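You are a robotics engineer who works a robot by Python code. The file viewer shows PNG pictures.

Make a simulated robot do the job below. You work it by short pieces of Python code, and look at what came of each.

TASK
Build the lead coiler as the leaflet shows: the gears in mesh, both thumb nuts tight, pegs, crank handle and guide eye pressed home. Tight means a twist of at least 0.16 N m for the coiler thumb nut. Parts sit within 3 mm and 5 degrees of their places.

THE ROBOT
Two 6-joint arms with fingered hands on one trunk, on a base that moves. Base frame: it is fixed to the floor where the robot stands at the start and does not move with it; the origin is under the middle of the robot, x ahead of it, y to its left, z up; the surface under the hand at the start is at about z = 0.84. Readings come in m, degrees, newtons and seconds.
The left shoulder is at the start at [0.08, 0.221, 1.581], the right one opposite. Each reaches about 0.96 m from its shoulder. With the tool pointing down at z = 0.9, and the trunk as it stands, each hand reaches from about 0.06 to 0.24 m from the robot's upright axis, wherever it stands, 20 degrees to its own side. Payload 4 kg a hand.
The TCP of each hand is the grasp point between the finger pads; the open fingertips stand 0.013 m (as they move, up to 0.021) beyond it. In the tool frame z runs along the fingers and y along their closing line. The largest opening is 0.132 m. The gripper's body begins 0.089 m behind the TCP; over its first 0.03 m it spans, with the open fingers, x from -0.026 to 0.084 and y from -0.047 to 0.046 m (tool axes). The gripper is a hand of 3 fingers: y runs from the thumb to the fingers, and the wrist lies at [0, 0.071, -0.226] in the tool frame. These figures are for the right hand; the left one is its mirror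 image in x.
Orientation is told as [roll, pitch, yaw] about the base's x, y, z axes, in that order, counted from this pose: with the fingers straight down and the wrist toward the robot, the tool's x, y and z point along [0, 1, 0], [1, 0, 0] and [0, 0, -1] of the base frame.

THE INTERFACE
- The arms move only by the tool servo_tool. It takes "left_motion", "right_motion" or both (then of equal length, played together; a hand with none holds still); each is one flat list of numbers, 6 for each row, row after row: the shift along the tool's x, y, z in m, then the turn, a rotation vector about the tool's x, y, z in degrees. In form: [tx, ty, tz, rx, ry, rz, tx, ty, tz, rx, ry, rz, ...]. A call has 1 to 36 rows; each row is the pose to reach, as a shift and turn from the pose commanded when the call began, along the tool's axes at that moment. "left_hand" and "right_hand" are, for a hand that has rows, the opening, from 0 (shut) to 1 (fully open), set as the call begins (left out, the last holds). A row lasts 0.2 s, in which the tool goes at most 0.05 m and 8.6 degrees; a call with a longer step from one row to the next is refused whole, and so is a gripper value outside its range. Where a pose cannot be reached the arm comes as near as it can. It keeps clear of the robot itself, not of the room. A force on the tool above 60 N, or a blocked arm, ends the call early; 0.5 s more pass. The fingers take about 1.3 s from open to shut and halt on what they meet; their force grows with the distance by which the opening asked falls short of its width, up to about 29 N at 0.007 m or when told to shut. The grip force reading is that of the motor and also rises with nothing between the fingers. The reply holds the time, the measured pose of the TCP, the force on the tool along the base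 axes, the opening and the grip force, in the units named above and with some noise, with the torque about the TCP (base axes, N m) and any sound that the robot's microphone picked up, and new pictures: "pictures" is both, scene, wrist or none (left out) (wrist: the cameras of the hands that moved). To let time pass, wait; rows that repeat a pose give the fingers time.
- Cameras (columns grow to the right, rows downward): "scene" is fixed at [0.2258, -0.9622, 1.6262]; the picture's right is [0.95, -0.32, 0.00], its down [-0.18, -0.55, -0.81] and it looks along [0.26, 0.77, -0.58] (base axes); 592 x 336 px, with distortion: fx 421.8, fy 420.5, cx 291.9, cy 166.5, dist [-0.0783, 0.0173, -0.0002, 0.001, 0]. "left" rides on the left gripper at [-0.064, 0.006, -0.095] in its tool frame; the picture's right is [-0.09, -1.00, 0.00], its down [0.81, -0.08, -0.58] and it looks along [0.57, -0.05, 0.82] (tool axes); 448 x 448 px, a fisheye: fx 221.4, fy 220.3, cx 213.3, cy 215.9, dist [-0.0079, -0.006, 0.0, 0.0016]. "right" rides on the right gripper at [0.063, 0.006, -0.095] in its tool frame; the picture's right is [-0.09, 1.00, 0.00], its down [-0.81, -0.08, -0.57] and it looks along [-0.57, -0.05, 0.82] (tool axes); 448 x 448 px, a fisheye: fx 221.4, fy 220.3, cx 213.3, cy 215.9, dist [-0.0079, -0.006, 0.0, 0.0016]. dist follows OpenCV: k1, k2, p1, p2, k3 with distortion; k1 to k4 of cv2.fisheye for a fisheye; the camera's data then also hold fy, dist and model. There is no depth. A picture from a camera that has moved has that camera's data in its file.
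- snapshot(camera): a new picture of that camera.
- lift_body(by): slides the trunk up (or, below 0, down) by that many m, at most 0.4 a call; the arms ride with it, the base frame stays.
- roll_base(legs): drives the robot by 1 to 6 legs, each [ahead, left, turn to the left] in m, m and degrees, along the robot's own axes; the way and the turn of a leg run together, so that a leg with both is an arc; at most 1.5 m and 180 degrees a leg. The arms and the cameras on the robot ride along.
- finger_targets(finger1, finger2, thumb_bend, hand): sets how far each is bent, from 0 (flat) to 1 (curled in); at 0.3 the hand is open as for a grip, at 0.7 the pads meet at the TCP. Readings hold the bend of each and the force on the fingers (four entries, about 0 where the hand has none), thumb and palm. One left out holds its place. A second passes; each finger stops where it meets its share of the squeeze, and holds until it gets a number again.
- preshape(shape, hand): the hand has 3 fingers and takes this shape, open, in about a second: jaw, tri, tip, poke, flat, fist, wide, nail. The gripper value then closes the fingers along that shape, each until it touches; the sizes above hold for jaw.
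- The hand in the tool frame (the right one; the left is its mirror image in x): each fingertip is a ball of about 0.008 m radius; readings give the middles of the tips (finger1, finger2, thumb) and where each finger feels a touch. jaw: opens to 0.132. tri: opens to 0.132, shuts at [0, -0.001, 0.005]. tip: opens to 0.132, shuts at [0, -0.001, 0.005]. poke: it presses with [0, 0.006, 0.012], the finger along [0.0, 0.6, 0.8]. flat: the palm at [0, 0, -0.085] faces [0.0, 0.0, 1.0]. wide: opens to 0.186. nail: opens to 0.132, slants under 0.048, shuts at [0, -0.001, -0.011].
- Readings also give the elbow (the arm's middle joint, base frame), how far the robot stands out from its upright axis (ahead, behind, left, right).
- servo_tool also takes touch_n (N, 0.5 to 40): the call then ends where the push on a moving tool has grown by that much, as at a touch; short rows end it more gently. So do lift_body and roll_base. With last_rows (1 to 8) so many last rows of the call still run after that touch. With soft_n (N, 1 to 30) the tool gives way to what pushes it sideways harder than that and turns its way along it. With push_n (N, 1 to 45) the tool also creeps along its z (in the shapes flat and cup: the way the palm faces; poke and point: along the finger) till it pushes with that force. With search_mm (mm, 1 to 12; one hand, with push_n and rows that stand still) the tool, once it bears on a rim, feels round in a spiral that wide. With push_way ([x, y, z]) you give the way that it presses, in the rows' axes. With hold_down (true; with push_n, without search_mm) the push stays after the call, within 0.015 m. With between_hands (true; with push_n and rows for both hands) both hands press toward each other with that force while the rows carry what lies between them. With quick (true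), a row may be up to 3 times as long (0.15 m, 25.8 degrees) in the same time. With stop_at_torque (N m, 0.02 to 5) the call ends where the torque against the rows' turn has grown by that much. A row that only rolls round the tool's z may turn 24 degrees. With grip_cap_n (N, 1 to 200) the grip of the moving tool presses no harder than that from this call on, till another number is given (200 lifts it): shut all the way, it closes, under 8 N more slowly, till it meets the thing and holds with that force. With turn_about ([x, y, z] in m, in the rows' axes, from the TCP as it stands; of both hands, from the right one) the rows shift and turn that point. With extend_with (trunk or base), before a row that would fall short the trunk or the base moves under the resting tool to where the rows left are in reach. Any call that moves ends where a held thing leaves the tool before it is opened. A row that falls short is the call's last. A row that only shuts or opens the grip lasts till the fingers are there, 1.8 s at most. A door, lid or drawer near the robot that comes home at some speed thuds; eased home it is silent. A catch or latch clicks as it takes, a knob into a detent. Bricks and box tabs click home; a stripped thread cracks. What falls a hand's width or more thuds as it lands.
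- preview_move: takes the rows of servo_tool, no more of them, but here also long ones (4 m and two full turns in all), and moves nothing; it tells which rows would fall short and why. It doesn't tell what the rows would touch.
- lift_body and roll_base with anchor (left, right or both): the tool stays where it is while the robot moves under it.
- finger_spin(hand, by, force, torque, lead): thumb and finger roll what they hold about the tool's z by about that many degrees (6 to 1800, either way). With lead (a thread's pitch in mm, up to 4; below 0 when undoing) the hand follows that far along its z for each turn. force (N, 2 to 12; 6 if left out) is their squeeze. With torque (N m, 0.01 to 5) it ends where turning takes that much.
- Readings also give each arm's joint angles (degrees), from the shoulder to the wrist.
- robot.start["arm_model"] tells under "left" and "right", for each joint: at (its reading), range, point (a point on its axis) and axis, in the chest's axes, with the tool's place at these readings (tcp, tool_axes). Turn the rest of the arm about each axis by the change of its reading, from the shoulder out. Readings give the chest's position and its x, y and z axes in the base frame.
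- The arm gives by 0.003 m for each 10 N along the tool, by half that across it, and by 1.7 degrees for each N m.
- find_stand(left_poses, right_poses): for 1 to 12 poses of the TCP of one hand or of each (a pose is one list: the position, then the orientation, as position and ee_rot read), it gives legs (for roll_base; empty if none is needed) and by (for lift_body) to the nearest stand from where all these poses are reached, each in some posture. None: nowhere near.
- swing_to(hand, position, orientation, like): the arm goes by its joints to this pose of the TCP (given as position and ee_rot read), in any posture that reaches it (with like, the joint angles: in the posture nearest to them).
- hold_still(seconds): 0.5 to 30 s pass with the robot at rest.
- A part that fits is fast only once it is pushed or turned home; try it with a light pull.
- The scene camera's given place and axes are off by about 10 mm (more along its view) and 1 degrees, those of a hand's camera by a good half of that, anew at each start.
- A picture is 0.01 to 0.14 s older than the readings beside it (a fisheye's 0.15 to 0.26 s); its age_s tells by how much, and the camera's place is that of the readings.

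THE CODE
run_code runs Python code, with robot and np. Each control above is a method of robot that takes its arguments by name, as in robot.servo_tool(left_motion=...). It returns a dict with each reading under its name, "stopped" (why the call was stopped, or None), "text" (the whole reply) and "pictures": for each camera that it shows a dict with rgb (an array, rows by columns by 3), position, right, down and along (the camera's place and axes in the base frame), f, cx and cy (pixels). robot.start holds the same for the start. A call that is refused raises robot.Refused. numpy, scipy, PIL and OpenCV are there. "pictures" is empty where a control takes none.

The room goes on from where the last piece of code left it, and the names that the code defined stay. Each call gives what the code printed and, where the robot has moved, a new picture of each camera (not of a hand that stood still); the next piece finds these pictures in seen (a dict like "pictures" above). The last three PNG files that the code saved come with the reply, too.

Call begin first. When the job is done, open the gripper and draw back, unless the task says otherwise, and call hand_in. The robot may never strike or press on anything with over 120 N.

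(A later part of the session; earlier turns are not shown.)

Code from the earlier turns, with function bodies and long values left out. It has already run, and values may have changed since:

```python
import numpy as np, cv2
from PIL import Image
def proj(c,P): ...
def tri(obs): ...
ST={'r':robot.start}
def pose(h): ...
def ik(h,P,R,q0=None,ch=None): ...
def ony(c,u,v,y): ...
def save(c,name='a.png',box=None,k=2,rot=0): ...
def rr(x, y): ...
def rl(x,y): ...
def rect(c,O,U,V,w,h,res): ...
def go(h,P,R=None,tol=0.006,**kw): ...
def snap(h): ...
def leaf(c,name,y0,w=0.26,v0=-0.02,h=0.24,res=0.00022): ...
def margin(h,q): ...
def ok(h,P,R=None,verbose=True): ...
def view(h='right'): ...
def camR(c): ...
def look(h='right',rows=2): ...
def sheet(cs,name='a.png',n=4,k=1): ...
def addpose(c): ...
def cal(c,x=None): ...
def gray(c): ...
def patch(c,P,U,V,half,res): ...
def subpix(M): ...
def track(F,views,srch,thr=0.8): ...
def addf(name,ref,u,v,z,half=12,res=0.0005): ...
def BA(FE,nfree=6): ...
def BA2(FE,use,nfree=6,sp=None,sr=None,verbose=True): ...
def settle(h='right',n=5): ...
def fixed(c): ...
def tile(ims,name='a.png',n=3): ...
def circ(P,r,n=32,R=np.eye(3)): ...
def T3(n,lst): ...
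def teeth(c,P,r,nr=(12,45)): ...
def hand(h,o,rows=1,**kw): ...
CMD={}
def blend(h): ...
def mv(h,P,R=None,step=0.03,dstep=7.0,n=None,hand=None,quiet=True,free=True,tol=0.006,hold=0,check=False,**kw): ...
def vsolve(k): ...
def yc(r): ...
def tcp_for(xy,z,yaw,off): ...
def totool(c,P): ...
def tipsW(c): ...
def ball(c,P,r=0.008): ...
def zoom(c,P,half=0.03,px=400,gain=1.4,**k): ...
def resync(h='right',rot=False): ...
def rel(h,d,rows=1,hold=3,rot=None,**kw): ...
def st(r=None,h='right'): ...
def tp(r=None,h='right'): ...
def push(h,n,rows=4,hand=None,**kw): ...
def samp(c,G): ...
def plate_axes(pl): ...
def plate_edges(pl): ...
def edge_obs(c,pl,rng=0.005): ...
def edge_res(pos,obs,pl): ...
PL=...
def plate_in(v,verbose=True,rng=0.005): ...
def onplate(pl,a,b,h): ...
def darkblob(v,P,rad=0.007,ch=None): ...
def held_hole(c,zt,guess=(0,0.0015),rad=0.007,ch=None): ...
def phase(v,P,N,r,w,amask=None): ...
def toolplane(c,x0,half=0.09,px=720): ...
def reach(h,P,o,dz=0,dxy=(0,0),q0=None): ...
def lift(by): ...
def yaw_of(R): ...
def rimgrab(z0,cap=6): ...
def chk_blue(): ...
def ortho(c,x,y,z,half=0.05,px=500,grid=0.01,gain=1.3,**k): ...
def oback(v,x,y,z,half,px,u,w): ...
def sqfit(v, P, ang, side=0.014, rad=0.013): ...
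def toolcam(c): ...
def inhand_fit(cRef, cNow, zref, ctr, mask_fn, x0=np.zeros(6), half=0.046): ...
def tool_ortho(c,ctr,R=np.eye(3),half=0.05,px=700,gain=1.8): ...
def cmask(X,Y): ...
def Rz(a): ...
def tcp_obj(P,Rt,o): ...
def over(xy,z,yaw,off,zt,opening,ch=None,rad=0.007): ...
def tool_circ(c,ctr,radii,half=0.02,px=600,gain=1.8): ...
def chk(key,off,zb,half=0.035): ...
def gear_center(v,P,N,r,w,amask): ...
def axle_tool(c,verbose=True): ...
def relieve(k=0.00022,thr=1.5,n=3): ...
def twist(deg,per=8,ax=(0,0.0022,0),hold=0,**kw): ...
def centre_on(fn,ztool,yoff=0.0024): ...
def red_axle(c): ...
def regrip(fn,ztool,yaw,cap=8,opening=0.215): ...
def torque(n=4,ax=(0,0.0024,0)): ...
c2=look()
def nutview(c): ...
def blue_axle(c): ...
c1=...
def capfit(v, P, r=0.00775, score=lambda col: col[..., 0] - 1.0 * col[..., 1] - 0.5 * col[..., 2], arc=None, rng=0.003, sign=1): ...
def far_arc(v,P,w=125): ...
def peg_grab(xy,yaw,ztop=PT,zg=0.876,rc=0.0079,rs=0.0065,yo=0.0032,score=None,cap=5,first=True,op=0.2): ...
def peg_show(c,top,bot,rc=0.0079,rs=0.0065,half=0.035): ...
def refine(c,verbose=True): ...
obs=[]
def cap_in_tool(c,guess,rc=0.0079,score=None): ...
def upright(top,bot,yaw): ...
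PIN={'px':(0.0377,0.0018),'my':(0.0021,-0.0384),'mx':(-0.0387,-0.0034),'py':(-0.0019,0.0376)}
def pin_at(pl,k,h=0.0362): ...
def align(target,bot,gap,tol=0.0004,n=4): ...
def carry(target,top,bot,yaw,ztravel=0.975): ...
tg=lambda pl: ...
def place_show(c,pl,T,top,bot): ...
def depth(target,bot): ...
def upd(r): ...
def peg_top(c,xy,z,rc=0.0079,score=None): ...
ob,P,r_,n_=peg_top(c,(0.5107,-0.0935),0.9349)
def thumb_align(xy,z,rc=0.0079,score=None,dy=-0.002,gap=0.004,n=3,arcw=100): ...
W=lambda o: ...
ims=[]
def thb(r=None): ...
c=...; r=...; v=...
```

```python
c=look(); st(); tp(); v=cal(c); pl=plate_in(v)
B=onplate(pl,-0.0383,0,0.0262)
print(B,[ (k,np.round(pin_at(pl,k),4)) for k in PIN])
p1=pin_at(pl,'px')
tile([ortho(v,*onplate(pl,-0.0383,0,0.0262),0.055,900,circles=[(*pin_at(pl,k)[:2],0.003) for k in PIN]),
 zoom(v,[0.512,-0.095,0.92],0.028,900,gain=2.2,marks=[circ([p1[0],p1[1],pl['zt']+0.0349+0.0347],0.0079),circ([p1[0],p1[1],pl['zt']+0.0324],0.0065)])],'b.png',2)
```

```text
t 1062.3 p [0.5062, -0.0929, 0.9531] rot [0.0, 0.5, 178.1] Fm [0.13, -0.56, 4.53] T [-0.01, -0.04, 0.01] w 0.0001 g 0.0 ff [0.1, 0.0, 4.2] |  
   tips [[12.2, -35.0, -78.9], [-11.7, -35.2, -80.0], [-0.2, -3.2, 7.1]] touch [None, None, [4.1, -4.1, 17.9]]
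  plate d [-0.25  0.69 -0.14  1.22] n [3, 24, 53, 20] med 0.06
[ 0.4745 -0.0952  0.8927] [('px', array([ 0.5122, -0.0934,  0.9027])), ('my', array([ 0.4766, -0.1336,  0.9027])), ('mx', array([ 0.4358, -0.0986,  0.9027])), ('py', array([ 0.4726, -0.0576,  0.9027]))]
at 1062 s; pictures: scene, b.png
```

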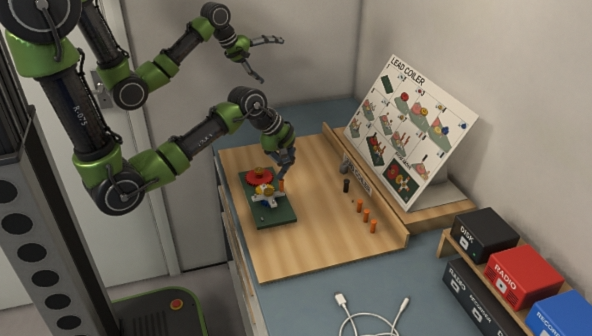

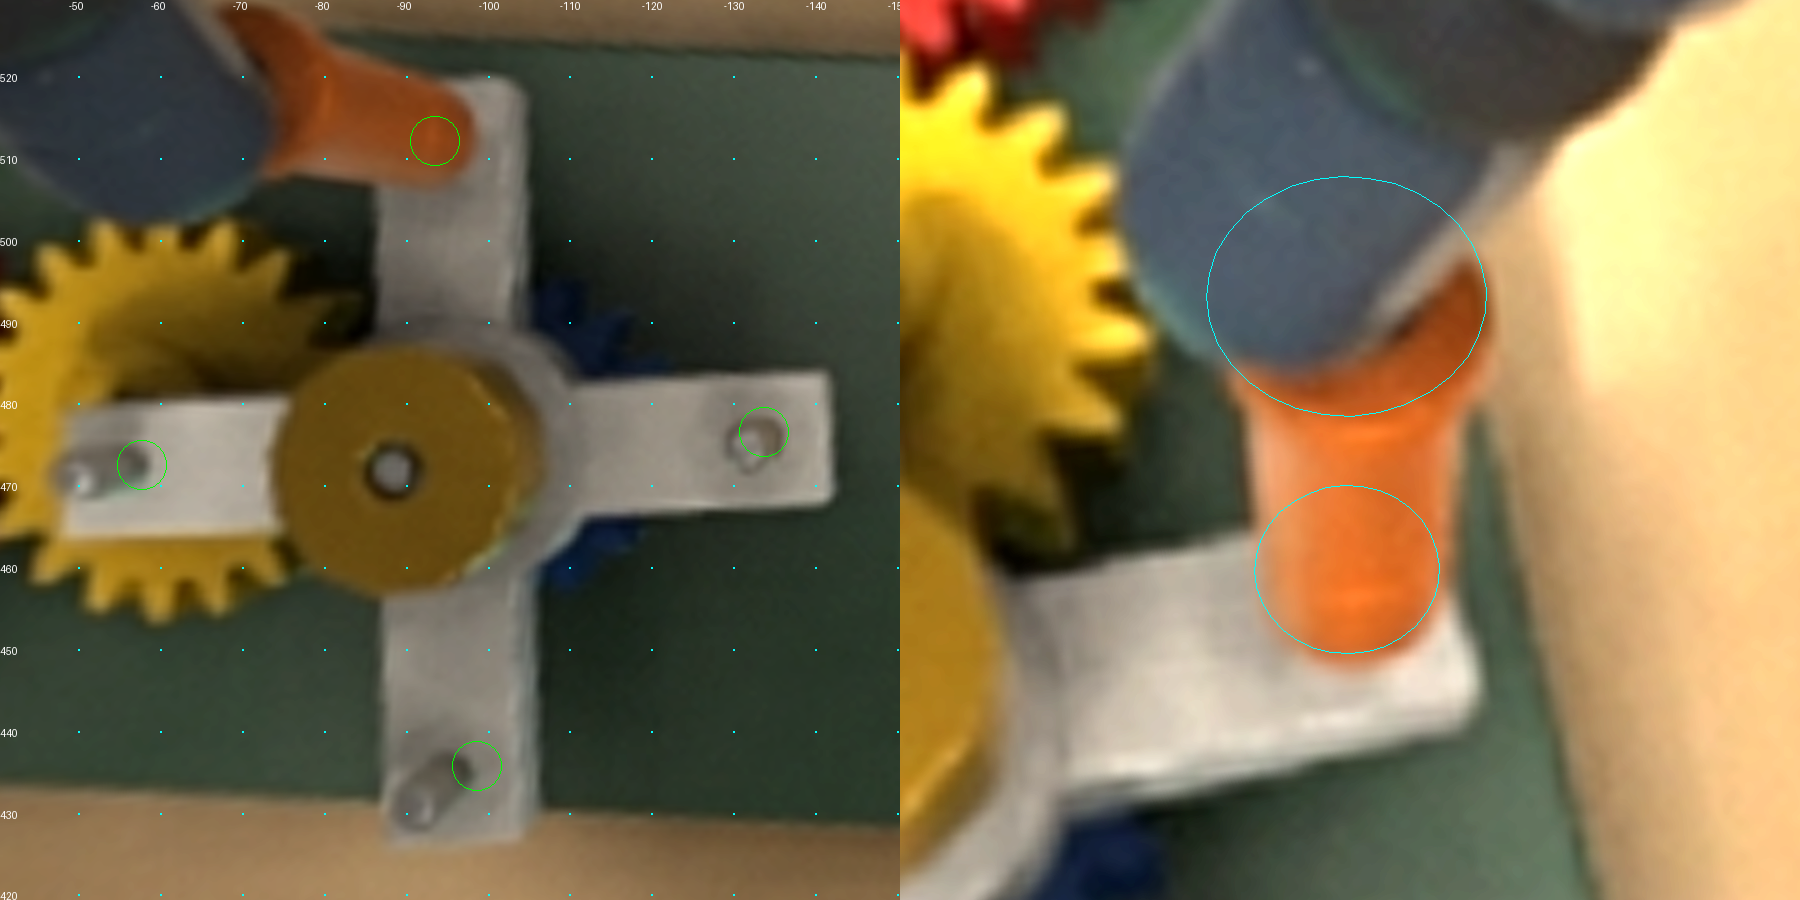

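```python
ims=[]
for N in (9,14):
    r=push('right',N,rows=5); st(r); tp(r)
    c=look(rows=1); v=cal(c); pl=plate_in(v); p1=pin_at(pl,'px')
    ims.append(zoom(v,[0.512,-0.095,0.92],0.028,800,gain=2.2,marks=[circ([p1[0],p1[1],pl['zt']+0.0262+0.0372],0.0079),circ([p1[0],p1[1],pl['zt']+0.0262],0.0065)]))
    th=ST['r']['right_fingertips'][2]
    if abs(th[1]+0.0032)>0.0025 or r['right_position'][2]<0.947: break
tile(ims,'b.png',2)
```

```text
t 1063.8 p [0.506, -0.093, 0.9518] rot [0.0, 0.5, 178.1] Fm [0.46, -1.08, 6.97] T [-0.1, -0.04, 0.03] w 0.0001 g 0.0 ff [0.1, 0.0, 10.7] |  
   tips [[12.2, -35.0, -78.9], [-11.9, -34.8, -81.2], [-0.2, -2.1, 7.4]] touch [None, None, [5.1, -2.6, 17.0]]
  plate d [-0.57  0.08 -0.13  1.04] n [3, 24, 53, 19] med 0.06
t 1065.5 p [0.506, -0.0932, 0.9515] rot [-0.1, 0.5, 178.0] Fm [-0.1, -1.46, 12.71] T [-0.05, -0.03, -0.03] w 0.0001 g 0.1 ff [0.0, 0.0, 13.3] |  
   tips [[12.2, -35.0, -78.9], [-11.9, -34.8, -81.2], [-0.2, -2.1, 7.4]] touch [None, None, [4.3, -2.9, 17.3]]
  plate d [-0.59  0.31 -0.21  0.91] n [3, 24, 53, 20] med 0.04
at 1066 s; pictures: scene, right, b.png
```

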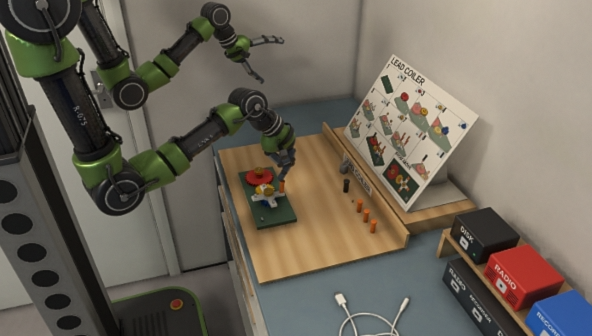

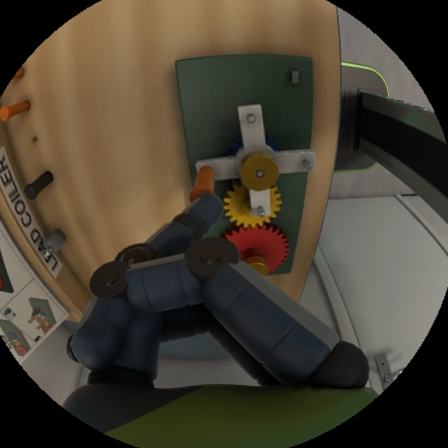

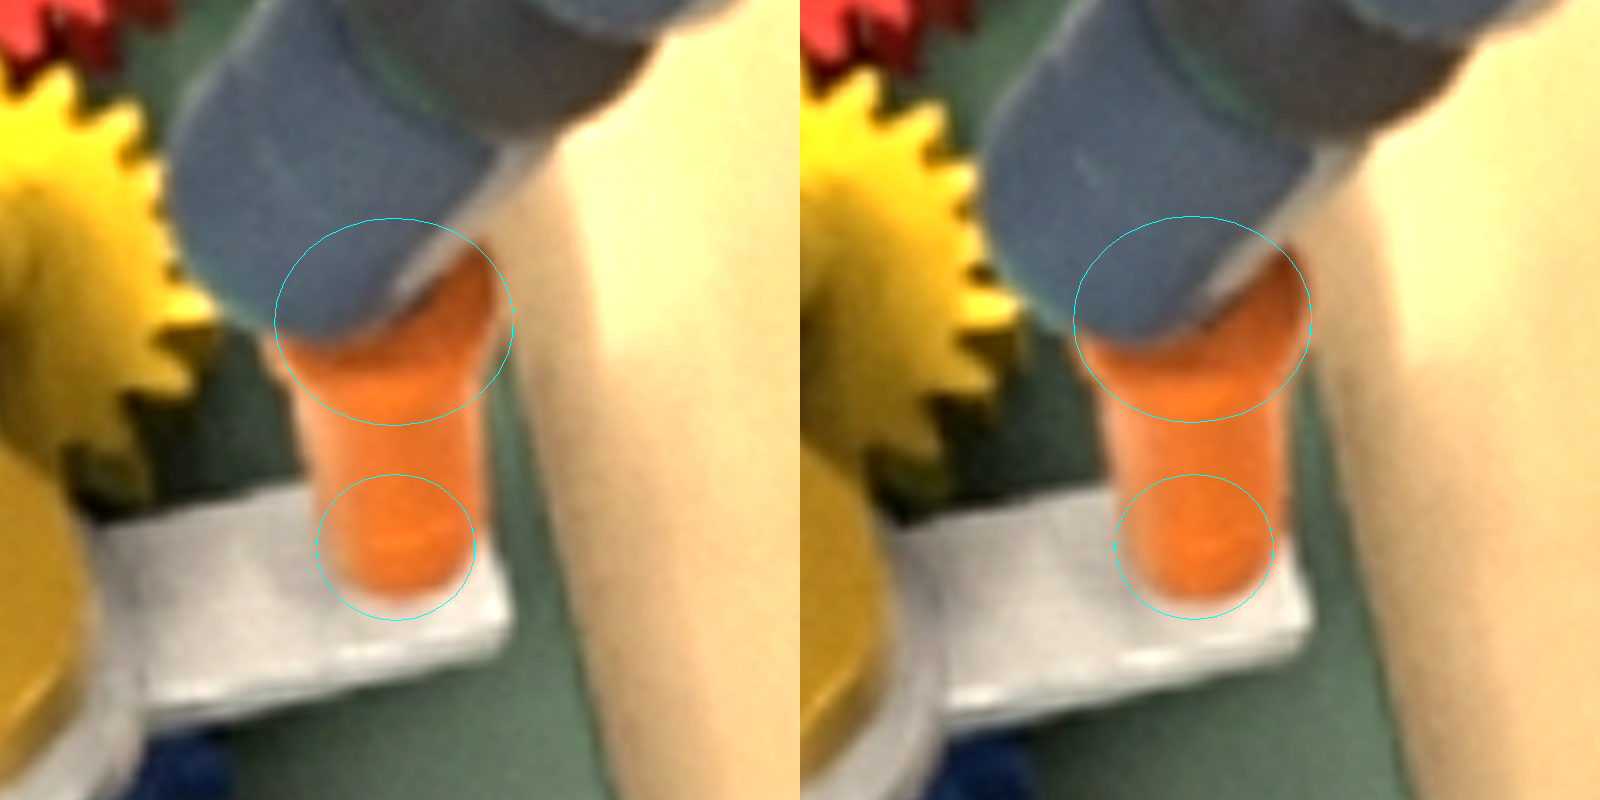

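```python
ims=[]
for N in (19,24,30):
    r=push('right',N,rows=5); st(r); tp(r)
    c=look(rows=1); v=cal(c); pl=plate_in(v); p1=pin_at(pl,'px')
    ims.append(zoom(v,[0.512,-0.095,0.92],0.028,600,gain=2.2,marks=[circ([p1[0],p1[1],pl['zt']+0.0262+0.0372],0.0079),circ([p1[0],p1[1],pl['zt']+0.0262],0.0065)]))
    th=ST['r']['right_fingertips'][2]
    if abs(th[1]+0.0022)>0.003 or r['right_position'][2]<0.9475: break
tile(ims,'b.png',3)
```

```text
t 1067.5 p [0.5076, -0.0936, 0.9477] rot [-0.1, 0.8, 178.0] Fm [1.52, -1.33, 14.29] T [-0.1, -0.12, -0.02] w 0.0001 g 0.0 ff [0.0, 0.0, 18.6] |  
   tips [[12.2, -35.0, -78.9], [-11.9, -34.8, -81.2], [-0.2, -2.1, 7.4]] touch [None, None, [2.0, -3.0, 17.0]]
  plate d [-0.62  0.19 -0.24  1.65] n [3, 24, 53, 19] med 0.05
t 1069.1 p [0.5079, -0.0936, 0.9478] rot [-0.1, 0.9, 178.0] Fm [1.76, -2.04, 22.89] T [-0.09, -0.1, -0.02] w 0.0001 g 0.0 ff [0.0, 0.0, 24.5] |  
   tips [[12.2, -35.0, -78.9], [-12.2, -34.2, -80.8], [0.5, -1.8, 7.0]] touch [None, None, [1.8, -3.0, 16.6]]
  plate d [-0.63  0.2  -0.22  1.59] n [3, 24, 53, 22] med 0.05
t 1071.0 p [0.5079, -0.0935, 0.9479] rot [-0.1, 1.1, 178.0] Fm [1.16, -2.66, 29.28] T [-0.11, -0.11, -0.01] w 0.0001 g 0.0 ff [0.0, 0.0, 30.2] |  
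   tips [[12.2, -35.0, -78.9], [-12.2, -34.2, -80.8], [-0.8, -2.3, 6.9]] touch [None, None, [1.8, -3.1, 16.2]]
  plate d [-0.04  0.59 -0.2   0.98] n [3, 24, 53, 20] med 0.06
at 1071 s; pictures: scene, b.png
```

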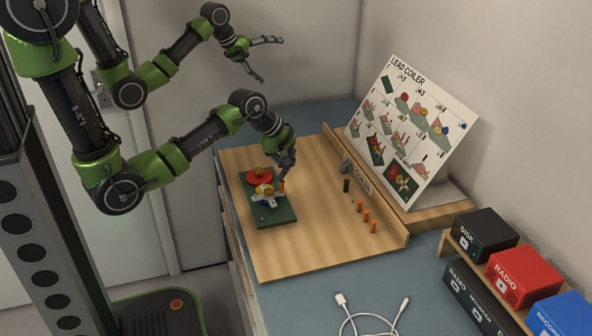

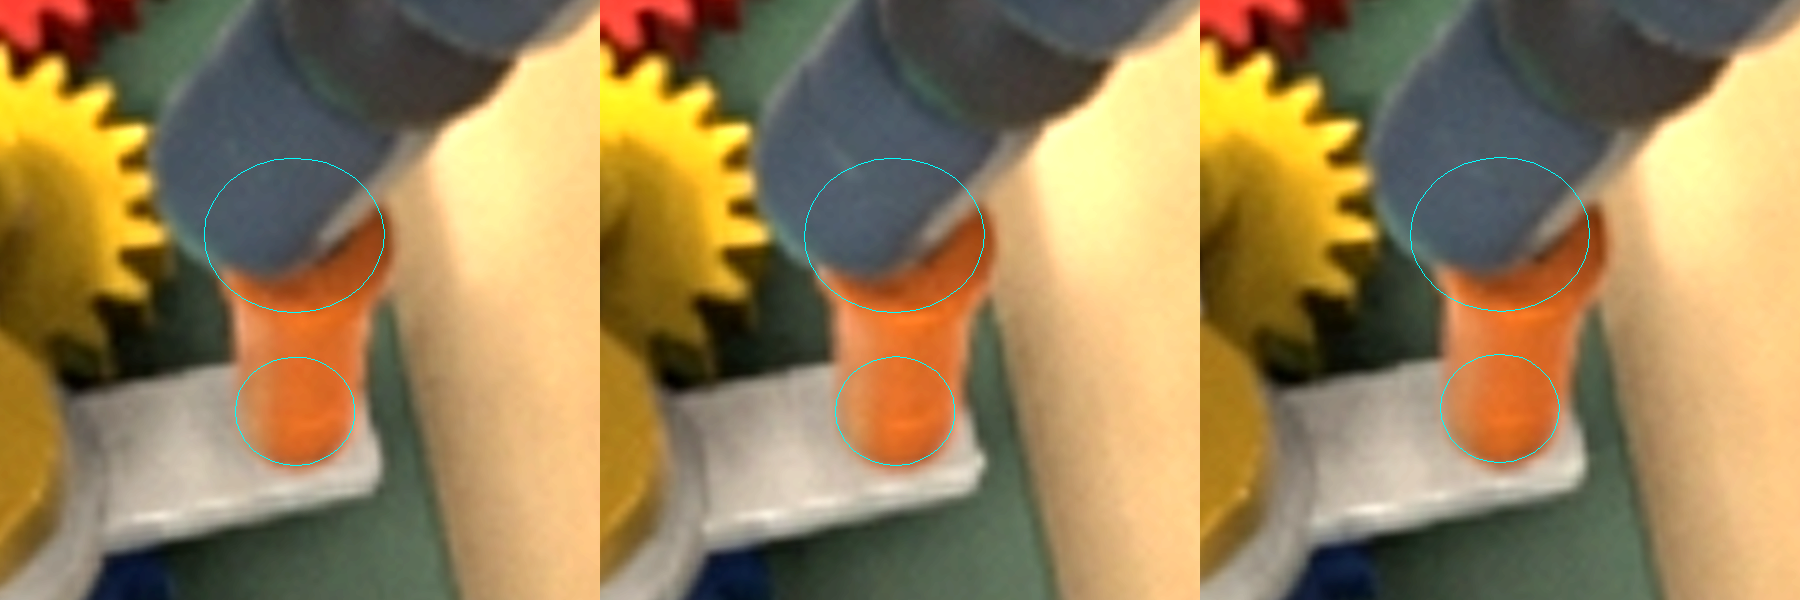

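```python
resync('right'); rel('right',[0,0,0.008],rows=4,hold=1); st()
mv('right',[0.512,-0.090,0.975],[0,0,178],step=0.008)
c1=look(); st(); tp()
mv('right',[0.512,-0.050,0.985],[0,0,178],step=0.015,check=True)
c2=look()
mv('right',[0.56,-0.090,0.975],[0,0,178],step=0.015,check=True)
c3=look()
obs=[]
for c in (c1,c2,c3):
    ob,P,r_,n_=peg_top(c,(0.5125,-0.095),0.9287); obs.append(ob); print(P,round(r_*1000,2),n_)
print(tri(obs))
tile([zoom(cal(c),[0.512,-0.095,0.91],0.04,600,gain=1.8) for c in (c1,c2,c3)],'b.png',3)
```

```text
clock: 1072.9
left_position: [0.618, 0.3323, 1.1025]
left_ee_rot: [-0.1, -62.3, 0.0]
left_force: [-0.1, -0.8, -0.4]
left_wrist_torque: [0.02, 0.01, -0.02]
left_width: 0.1316
left_finger_force: 0.1
left_shape: jaw
left_bend: [0.3, 0.3, 0.3]
left_finger forces: [0.1, 0.0, 0.1, 0.0, 0.1, 0.0]
left_fingertips: [[-0.0125, 0.0738, 0.0057], [0.0117, 0.0738, 0.0048], [0.0004, -0.0751, 0.0039]]
left_joint angles: [16.6, 6.7, 0.0, 116.9, 6.4, -101.9, -14.1]
left_elbow: [0.1596, 0.2426, 1.1135]
right_position: [0.5061, -0.0946, 0.9489]
right_ee_rot: [0.0, 0.5, 178.0]
right_force: [-0.1, -3.6, 13.7]
right_wrist_torque: [-0.11, -0.08, -0.01]
right_width: 0.0001
right_finger_force: 0.1
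right_shape: fist
right_bend: [1.0, 1.0, 0.7]
right_finger forces: [0.1, 0.0, 0.0, 0.0, 14.8, 0.1]
right_fingertips: [[0.0122, -0.035, -0.0789], [-0.0122, -0.0344, -0.0821], [0.0003, -0.0049, 0.008]]
right_touch: [-, -, [0.0036, -0.006, 0.0203]]
right_joint angles: [-20.3, 0.2, 0.0, 107.5, -15.2, -70.0, -157.4]
right_elbow: [0.1215, -0.2059, 1.1065]
right joints allow a turn about the tool's z of: [80.0, -10.0]
trunk travel left (down, up): [-0.733, 0.107]
robot x, y, heading: [0.0015, -0.0024, -0.1]
stands out: [0.668, 0.29, 0.379, 0.312]
chest position: [0.0006, 0.0006, 1.4801]
chest axes: [[1.0, 0.0, -0.0006], [0.0, 1.0, -0.0003], [0.0006, 0.0003, 1.0]]
Traceback (most recent call last):
  File "code114", line 1, in <module>
    resync('right'); rel('right',[0,0,0.008],rows=4,hold=1); st()
                     ~~~^^^^^^^^^^^^^^^^^^^^^^^^^^^^^^^^^^^
  File "code27", line 10, in rel
    return mv(h,C['p']+np.asarray(d,float),R,n=rows,hold=hold,free=False,**kw)
  File "code24", line 24, in mv
    elif e>tol: resync(h); print(r['text']); raise RuntimeError('fell short %.4f'%e)
                                             ^^^^^^^^^^^^^^^^^^^^^^^^^^^^^^^^^^^^^^^
RuntimeError: fell short 0.0070
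at 1073 s; pictures: scene
```

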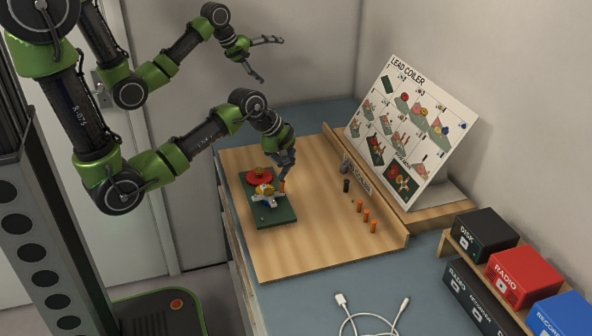

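```python
r=upd(robot.servo_tool(right_motion=[0,0,-0.005,0,0,0, 0,0,-0.012,0,0,0, 0,0,-0.02,0,0,0])); st(); tp(); resync('right')
mv('right',[0.512,-0.090,0.975],[0,0,178],step=0.008)
c1=look(); st(); tp()
mv('right',[0.512,-0.050,0.985],[0,0,178],step=0.015,check=True)
c2=look()
mv('right',[0.56,-0.090,0.975],[0,0,178],step=0.015,check=True)
c3=look()
obs=[]
for c in (c1,c2,c3):
    try:
        ob,P,r_,n_=peg_top(c,(0.5125,-0.095),0.9287); obs.append(ob); print(P,round(r_*1000,2),n_)
    except Exception as e: print(e)
print(tri(obs))
tile([zoom(cal(c),[0.512,-0.095,0.91],0.04,600,gain=1.8) for c in (c1,c2,c3)],'b.png',3)
```

```text
t 1074.2 p [0.5049, -0.0944, 0.9605] rot [-0.2, 0.0, 178.0] Fm [-0.7, -0.2, 0.0] T [0.01, 0.01, 0.02] w 0.0001 g 0.0 ff [0.0, 0.1, 0.1] |  
   tips [[12.5, -35.6, -79.6], [-12.2, -34.4, -82.1], [0.3, -1.6, 7.3]] touch []
t 1075.9 p [0.5125, -0.0873, 0.9763] rot [-0.2, 0.0, 178.0] Fm [0.14, 0.35, 0.17] T [0.02, -0.02, -0.03] w 0.0001 g 0.0 ff [0.1, 0.0, 0.1] |  
   tips [[12.5, -35.6, -79.6], [-12.2, -34.0, -82.6], [0.0, -0.7, 6.1]] touch []
[ 0.5146 -0.0952  0.9287] 7.88 32
[ 0.5147 -0.0948  0.9287] 7.95 32
[ 0.5149 -0.095   0.9287] 7.96 32
(array([ 0.5147, -0.0947,  0.9277]), [array([-0.1,  0.1]), array([ 0.1, -0. ]), array([-0. , -0.1])])
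at 1080 s; pictures: scene, right, b.png
```

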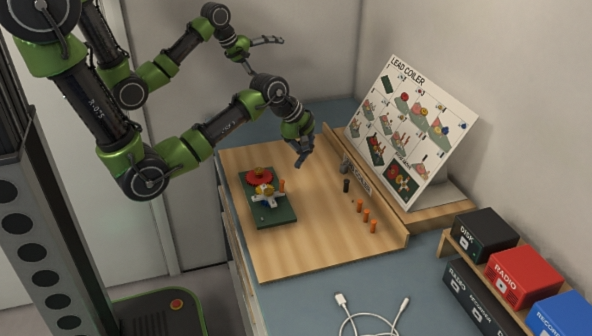

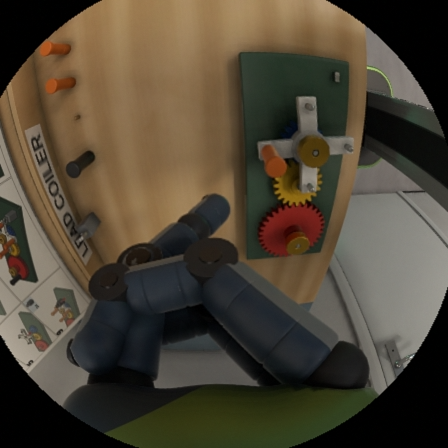

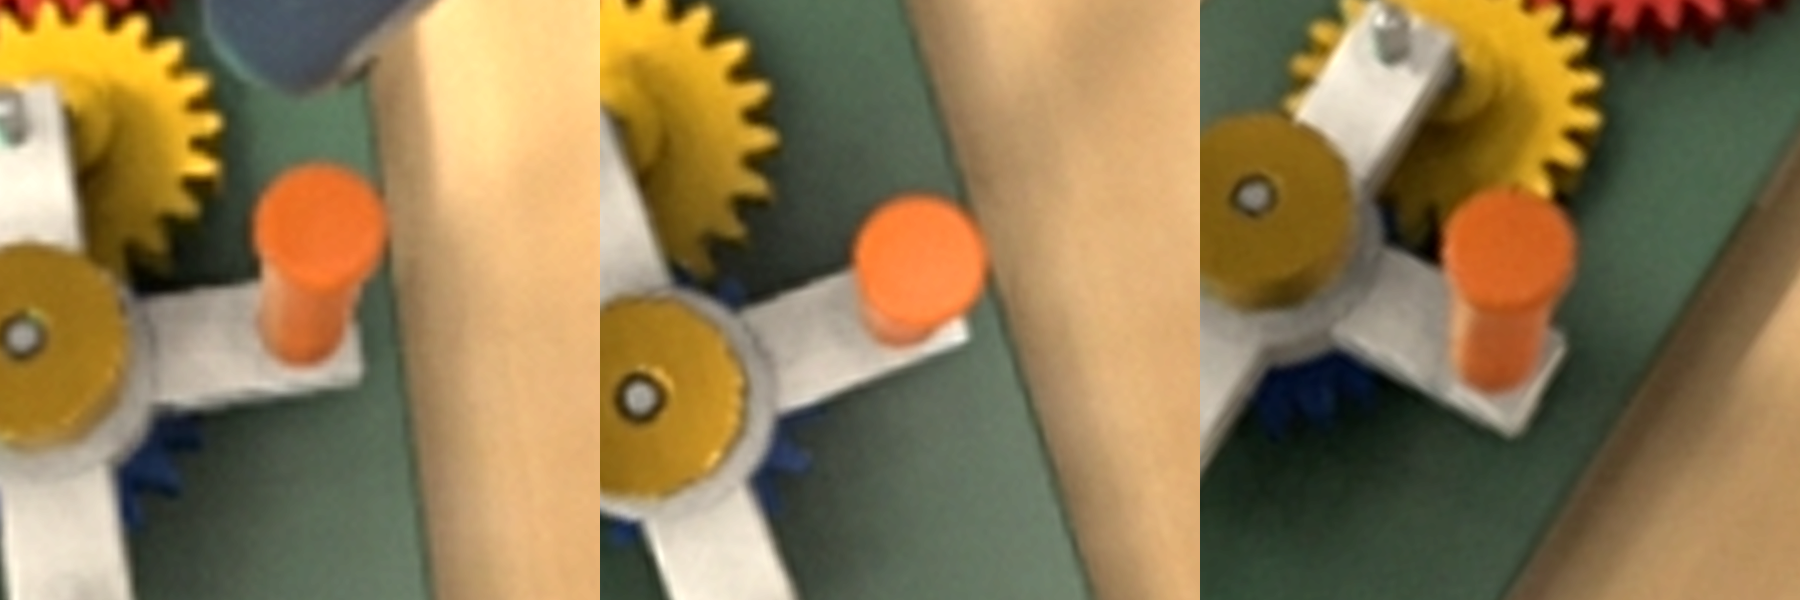

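```python
def pv(c):
    v=cal(c); pl=plate_in(v,False); d=onplate(pl,0,0,0)-onplate(PL,0,0,0); c2=dict(c); c2['tp']=c['tp']-d; return cal(c2)
V=[pv(c) for c in (c1,c2,c3)]
B=onplate(PL,-0.0383,0,0.0262); print(B)
def cross_marks(a,B=B):
    return [(B[0]+0.0382*np.cos(np.radians(a+k*90)),B[1]+0.0382*np.sin(np.radians(a+k*90)),0.003) for k in range(4)]
tile([ortho(v,*B,0.055,600,circles=cross_marks(1.5)+[(B[0],B[1],0.003)]) for v in V]+[ortho(v,B[0],B[1],B[2]+0.01,0.055,600,circles=cross_marks(1.5)) for v in V],'b.png',3)
```

```text
[ 0.4748 -0.0959  0.8915]
at 1080 s; pictures: b.png
```

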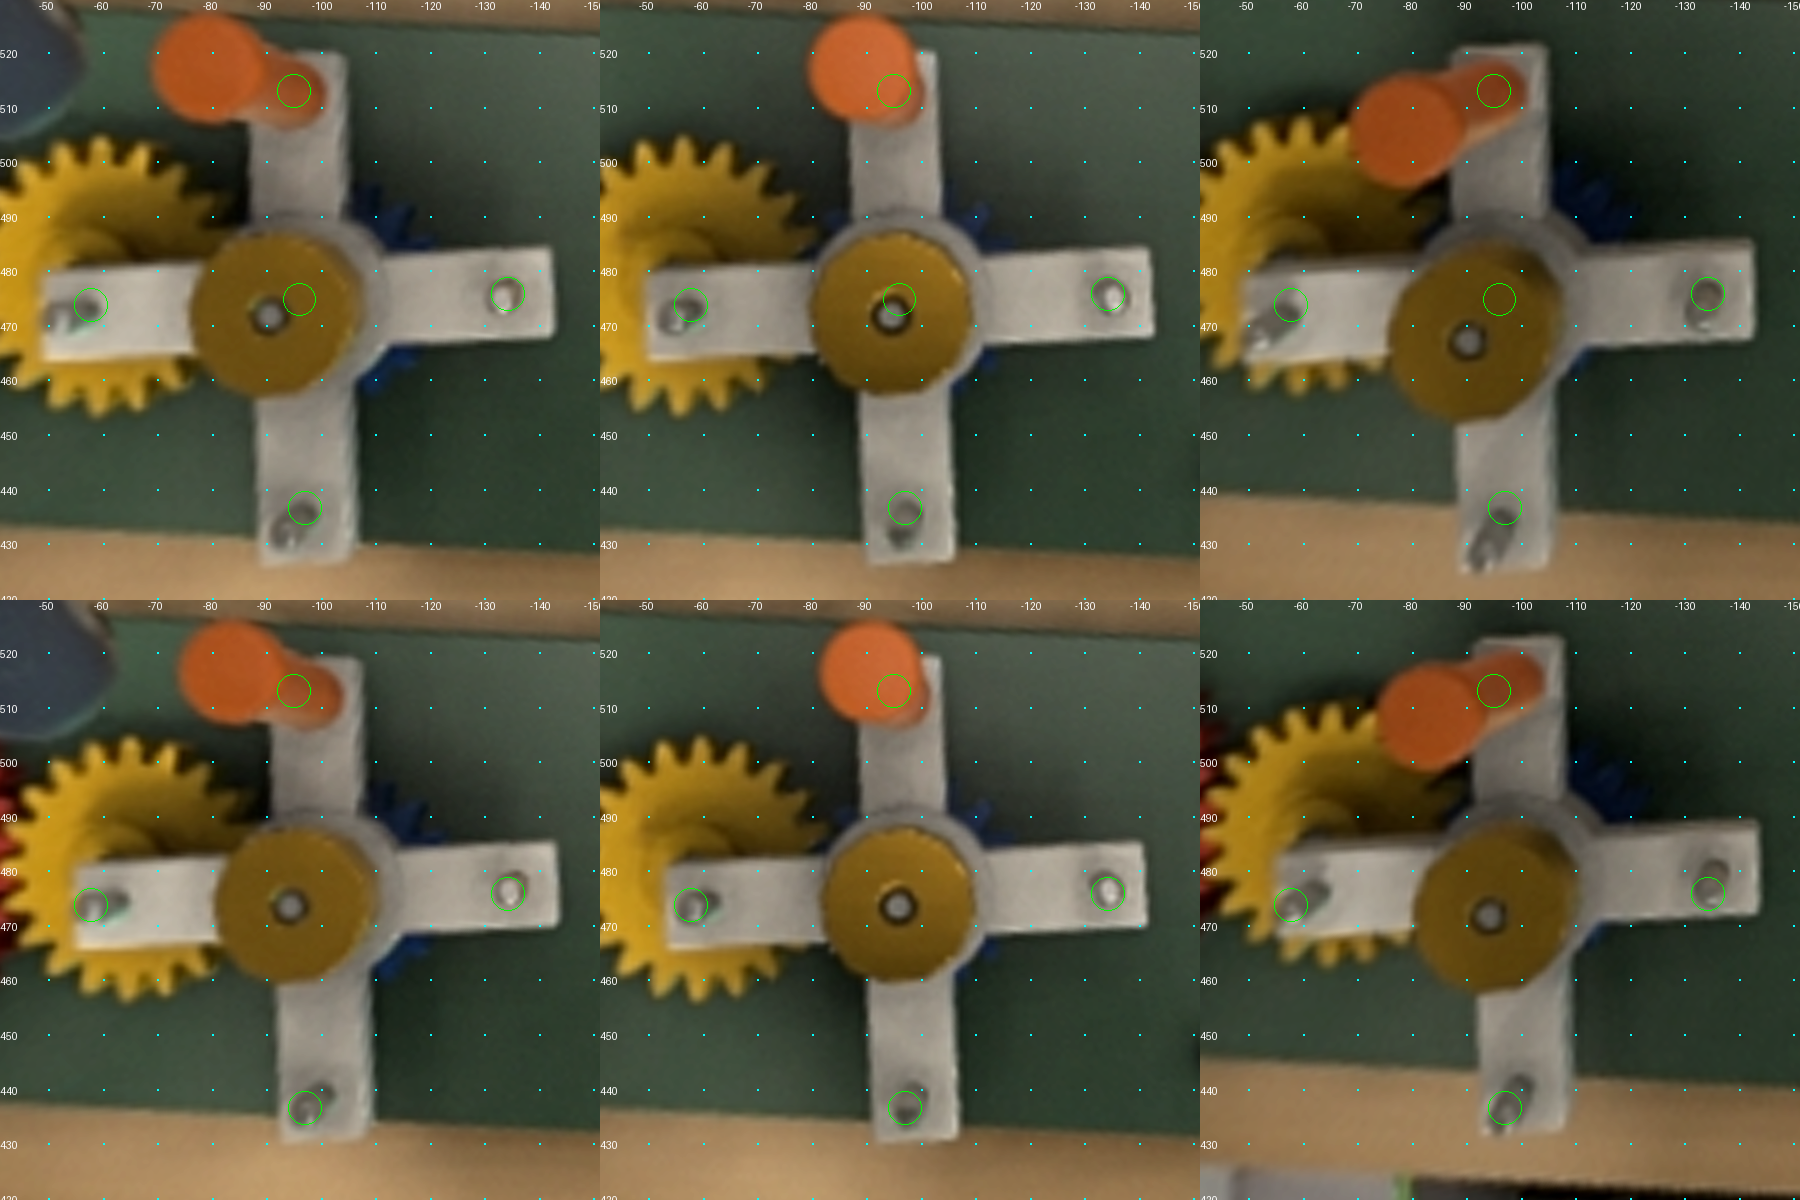

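```python
def setpins(a):
    for i,k in enumerate(['px','py','mx','my']): PIN[k]=(0.0382*np.cos(np.radians(a+90*i))-0.0001,0.0382*np.sin(np.radians(a+90*i)))
setpins(1.5)
mv('right',[0.58,-0.11,0.995],[0,0,175],step=0.015,check=True)
r=upd(robot.preshape(shape='jaw',hand='right')); hand('right',1.0,rows=3); st(); tp()
r=hand('right',0.2,rows=6); st(); tp()
for yw in (175,170,165,160): print(yw,[reach('right',[0.7009,-0.2003,z],[0,0,yw])[0] for z in (0.876,0.94)],[reach('right',[0.699,-0.242,z],[0,0,yw])[0] for z in (0.876,0.94)],[reach('right',[0.6965,-0.283,z],[0,0,yw])[0] for z in (0.876,0.94)])
```

```text
t 1082.6 p [0.5791, -0.1091, 0.9947] rot [0.1, 0.2, 175.4] Fm [0.02, -0.07, 0.1] T [0.02, -0.02, -0.01] w 0.0579 g 0.0 ff [0.0, 0.1, 0.0] |  
   tips [[12.2, -48.9, -50.7], [-12.0, -49.7, -50.4], [0.1, -45.0, 14.0]] touch []
t 1089.6 p [0.5791, -0.1091, 0.9947] rot [0.1, 0.2, 175.4] Fm [0.02, 0.09, -0.08] T [0.0, 0.02, 0.0] w 0.0 g 0.0 ff [0.0, 0.0, 0.0] |  
   tips [[12.4, -44.0, -50.5], [-12.4, -43.8, -50.0], [-0.4, -1.6, 0.7]] touch []
175 ['2', '1'] ['X', 'X'] ['X', 'X']
170 ['10', '7'] ['4', '2'] ['X', 'X']
165 ['18', '14'] ['12', '9'] ['6', '4']
160 ['25', '20'] ['19', '15'] ['14', '10']
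at 1090 s; pictures: scene, right
```

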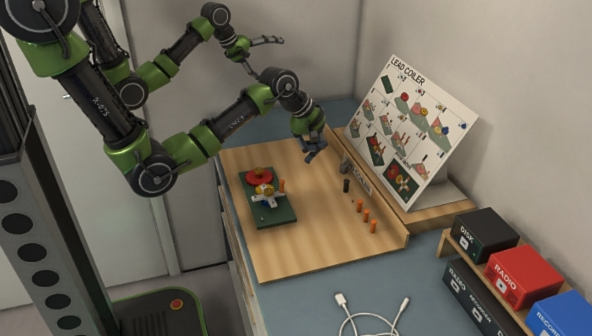

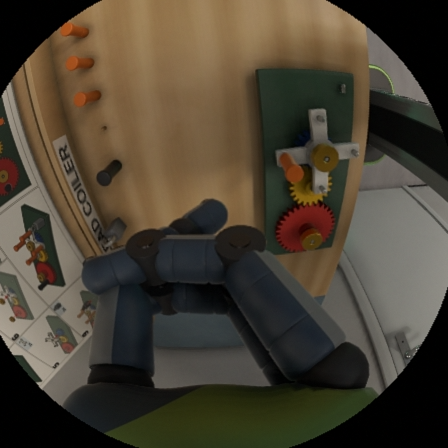

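```python
def reopen():
    r=upd(robot.preshape(shape='jaw',hand='right'))
    for i in range(5):
        r=hand('right',1.0,rows=6); tp()
        t=np.array(r['right_fingertips'])
        if t[0,1]>0.07 and t[1,1]>0.07 and t[2,1]<-0.07: return
    raise RuntimeError('hand not open')
reopen()
r=hand('right',0.2,rows=6); st(); tp()
```

```text
tips [[12.2, -48.0, -50.4], [-11.8, -48.0, -50.7], [-0.4, -38.7, 14.3]] touch []
   tips [[12.2, -48.0, -50.4], [-11.8, -48.0, -50.7], [-0.4, -38.7, 14.3]] touch []
   tips [[12.2, -48.0, -50.4], [-11.8, -48.0, -50.7], [-0.4, -38.7, 14.3]] touch []
   tips [[12.2, -48.0, -50.4], [-11.8, -48.0, -50.7], [-0.4, -38.7, 14.3]] touch []
   tips [[12.2, -48.0, -50.4], [-11.8, -48.0, -50.7], [-0.4, -38.7, 14.3]] touch []
Traceback (most recent call last):
  File "code118", line 8, in <module>
    reopen()
    ~~~~~~^^
  File "code118", line 7, in reopen
    raise RuntimeError('hand not open')
RuntimeError: hand not open
at 1101 s; pictures: scene, right
```

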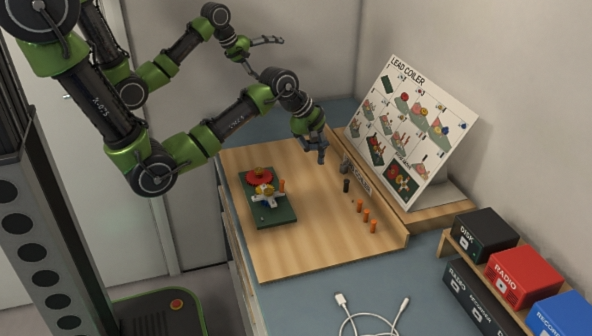

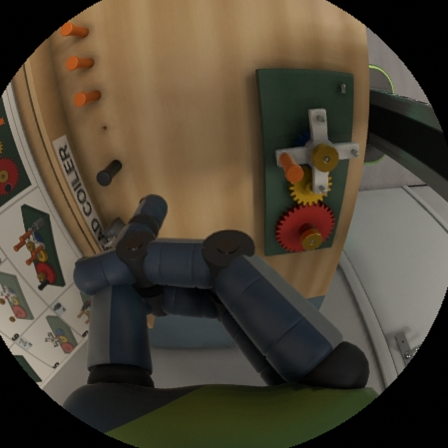

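```python
def ft(**k):
    r=upd(robot.finger_targets(hand='right',**k)); print(k,r['right_bend'],r['right_finger forces'],r['right_finger_force']); tp(r); return r
ft(finger1=1.0,finger2=1.0)
upd(robot.hold_still(seconds=1.0)); tp()
ft(thumb_bend=0.1)
upd(robot.hold_still(seconds=1.0)); tp()
```

```text
{'finger1': 1.0, 'finger2': 1.0} [1.0, 1.0, 0.27] [0.1, 0.1, 0.0, 0.1, 0.0, 0.0] 0.1
   tips [[12.3, -48.6, -55.4], [-12.5, -46.6, -57.4], [-0.2, -47.0, 12.8]] touch []
   tips [[12.3, -48.6, -55.4], [-12.5, -46.6, -57.4], [-0.2, -47.0, 12.8]] touch []
{'thumb_bend': 0.1} [1.0, 1.0, 0.2] [0.0, 0.0, 0.1, 0.1, 0.0, 0.1] 0.0
   tips [[12.5, -47.1, -56.4], [-12.5, -46.6, -57.4], [0.3, -51.4, 12.4]] touch []
   tips [[12.5, -47.1, -56.4], [-12.5, -46.6, -57.4], [0.3, -51.4, 12.4]] touch []
at 1107 s; pictures: scene
```

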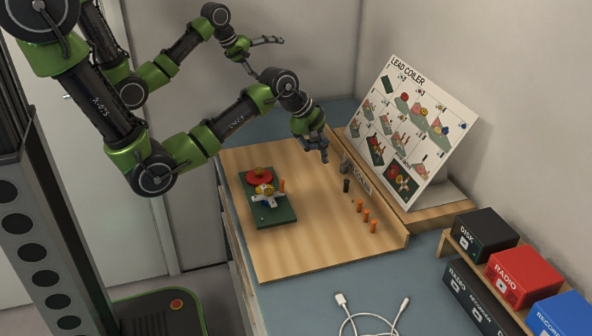

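```python
c=look(); print(ST['r']['text']); v=cal(c)
W=lambda o:c['tp']+c['tR']@np.asarray(o)
T=np.array(c['r']['right_fingertips'])
im=Image.fromarray(np.clip(c['rgb'].astype(float)*2.0,0,255).astype(np.uint8)).resize((1344,1344),Image.BICUBIC)
from PIL import ImageDraw
d=ImageDraw.Draw(im)
for t,col in zip(T,['red','lime','cyan']):
    q=proj(v,W(t))*3+1; d.ellipse([q[0]-6,q[1]-6,q[0]+6,q[1]+6],outline=col,width=2)
im.save('a.png')
s=robot.snapshot(camera='scene')['pictures']['scene']
Image.fromarray(s['rgb'][100:190,270:360]).resize((900,900),Image.BICUBIC).save('b.png')
```

```text
clock: 1107.6
left_position: [0.6194, 0.3321, 1.1016]
left_ee_rot: [-0.1, -62.3, 0.0]
left_force: [0.0, -0.3, -0.5]
left_mean force: [0.39, -0.06, -0.12]
left_wrist_torque: [0.01, 0.0, 0.04]
left_width: 0.1316
left_finger_force: 0.0
left_shape: jaw
left_bend: [0.3, 0.3, 0.3]
left_finger forces: [0.0, 0.1, 0.0, 0.0, 0.0, 0.0]
left_fingertips: [[-0.0125, 0.0738, 0.0057], [0.0117, 0.0738, 0.0048], [0.0004, -0.0751, 0.0039]]
left_joint angles: [16.7, 6.5, 0.0, 117.1, 6.4, -102.0, -14.2]
left_elbow: [0.1586, 0.2448, 1.1136]
right_position: [0.5791, -0.1091, 0.9947]
right_ee_rot: [0.1, 0.2, 175.4]
right_force: [-0.8, 0.2, 0.7]
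right_mean force: [-0.38, 0.04, -0.25]
right_wrist_torque: [-0.02, 0.03, 0.02]
right_width: 0.0553
right_finger_force: 0.0
right_shape: fingers
right_bend: [1.0, 1.0, 0.2]
right_finger forces: [0.0, 0.0, 0.0, 0.0, 0.1, 0.1]
right_fingertips: [[0.0125, -0.0471, -0.0564], [-0.0125, -0.0466, -0.0574], [0.0003, -0.0514, 0.0124]]
right_joint angles: [-15.5, 11.4, 0.0, 101.8, -13.4, -75.0, -160.9]
right_elbow: [0.1881, -0.1907, 1.1209]
right joints allow a turn about the tool's z of: [80.0, -10.0]
trunk travel left (down, up): [-0.733, 0.107]
robot x, y, heading: [0.0015, -0.0024, -0.1]
stands out: [0.669, 0.29, 0.379, 0.308]
chest position: [0.0026, 0.0011, 1.4798]
chest axes: [[1.0, 0.0, -0.0023], [0.0, 1.0, -0.0005], [0.0023, 0.0005, 1.0]]
at 1108 s; pictures: scene, a.png, b.png
```

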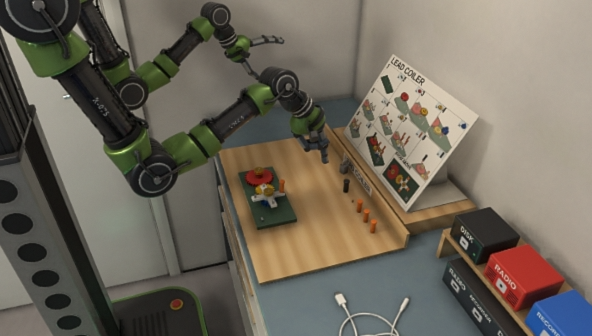

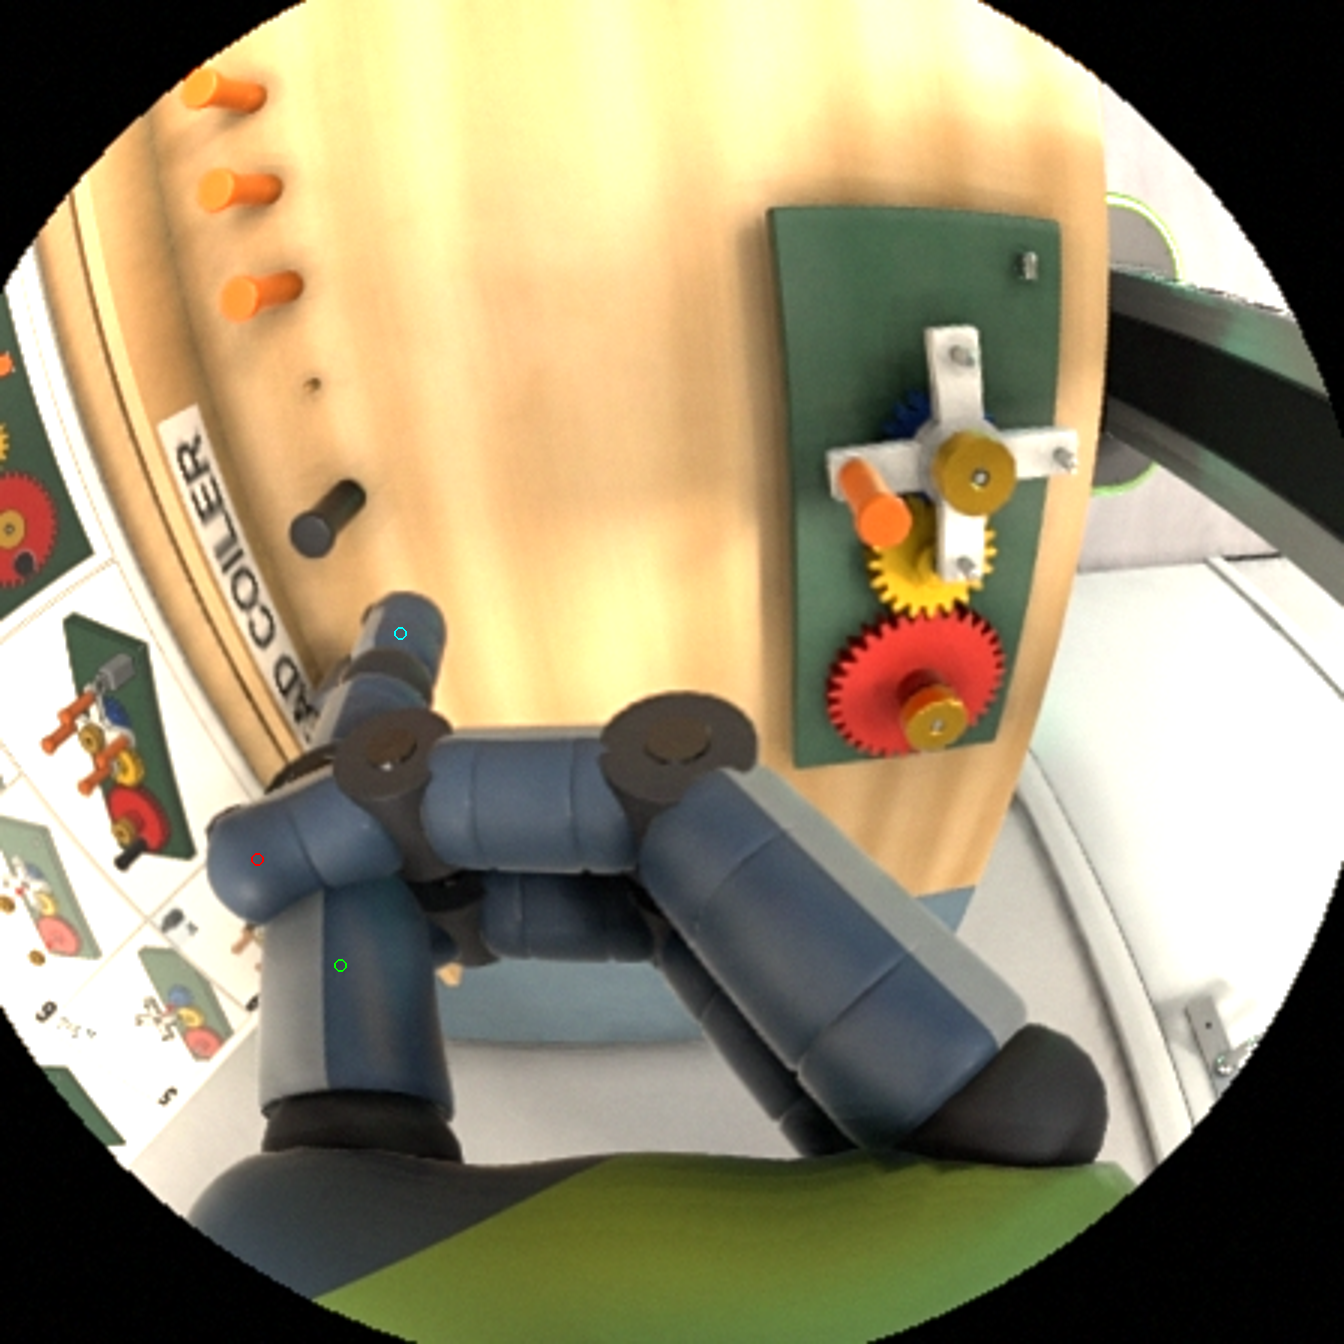

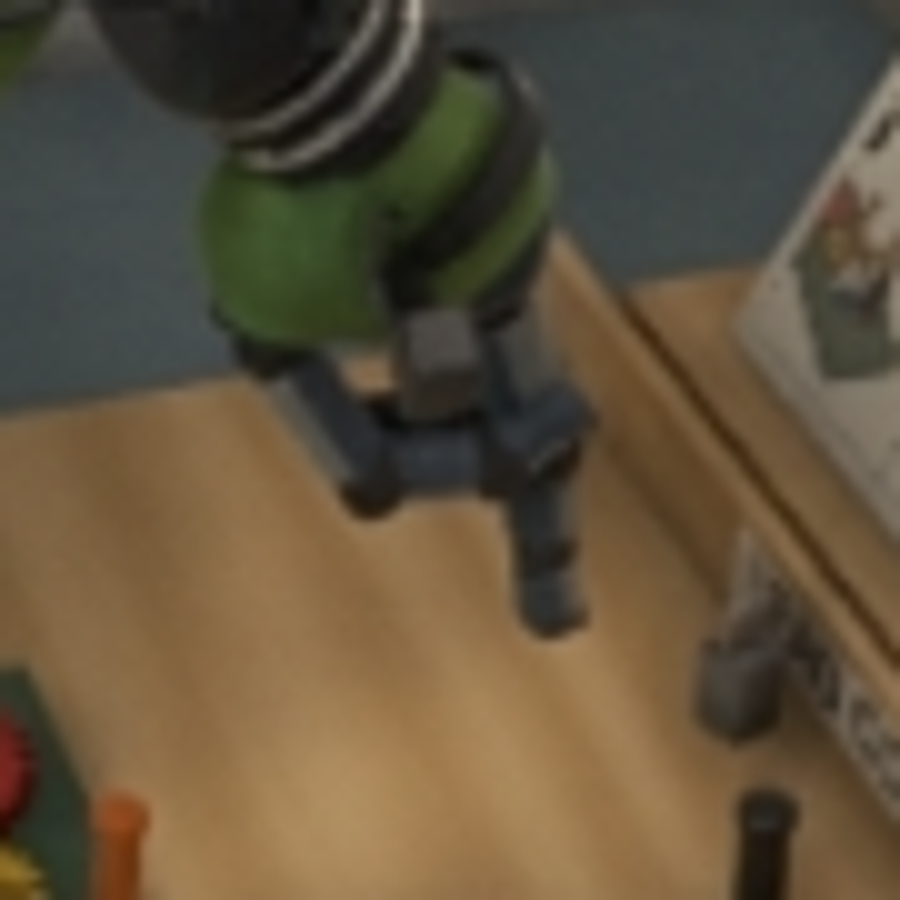

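```python
r=upd(robot.preshape(shape='fist',hand='right')); tp()
upd(robot.hold_still(seconds=1.0)); tp()
ft(thumb_bend=0.0)
upd(robot.hold_still(seconds=1.0)); tp()
```

```text
tips [[12.3, -36.3, -74.3], [-11.8, -35.8, -75.6], [-0.9, 12.7, 2.0]] touch []
   tips [[11.5, -37.1, -74.8], [-11.8, -35.3, -78.6], [0.4, 14.5, -0.6]] touch []
{'thumb_bend': 0.0} [1.0, 1.0, 0.12] [0.0, 0.1, 0.0, 0.0, 0.0, 0.0] 0.1
   tips [[12.2, -37.2, -76.3], [-11.0, -33.7, -79.1], [-0.3, -18.2, 14.9]] touch []
   tips [[12.2, -37.2, -76.3], [-12.0, -34.0, -81.4], [0.0, -24.1, 15.1]] touch []
at 1113 s; pictures: scene, right
```

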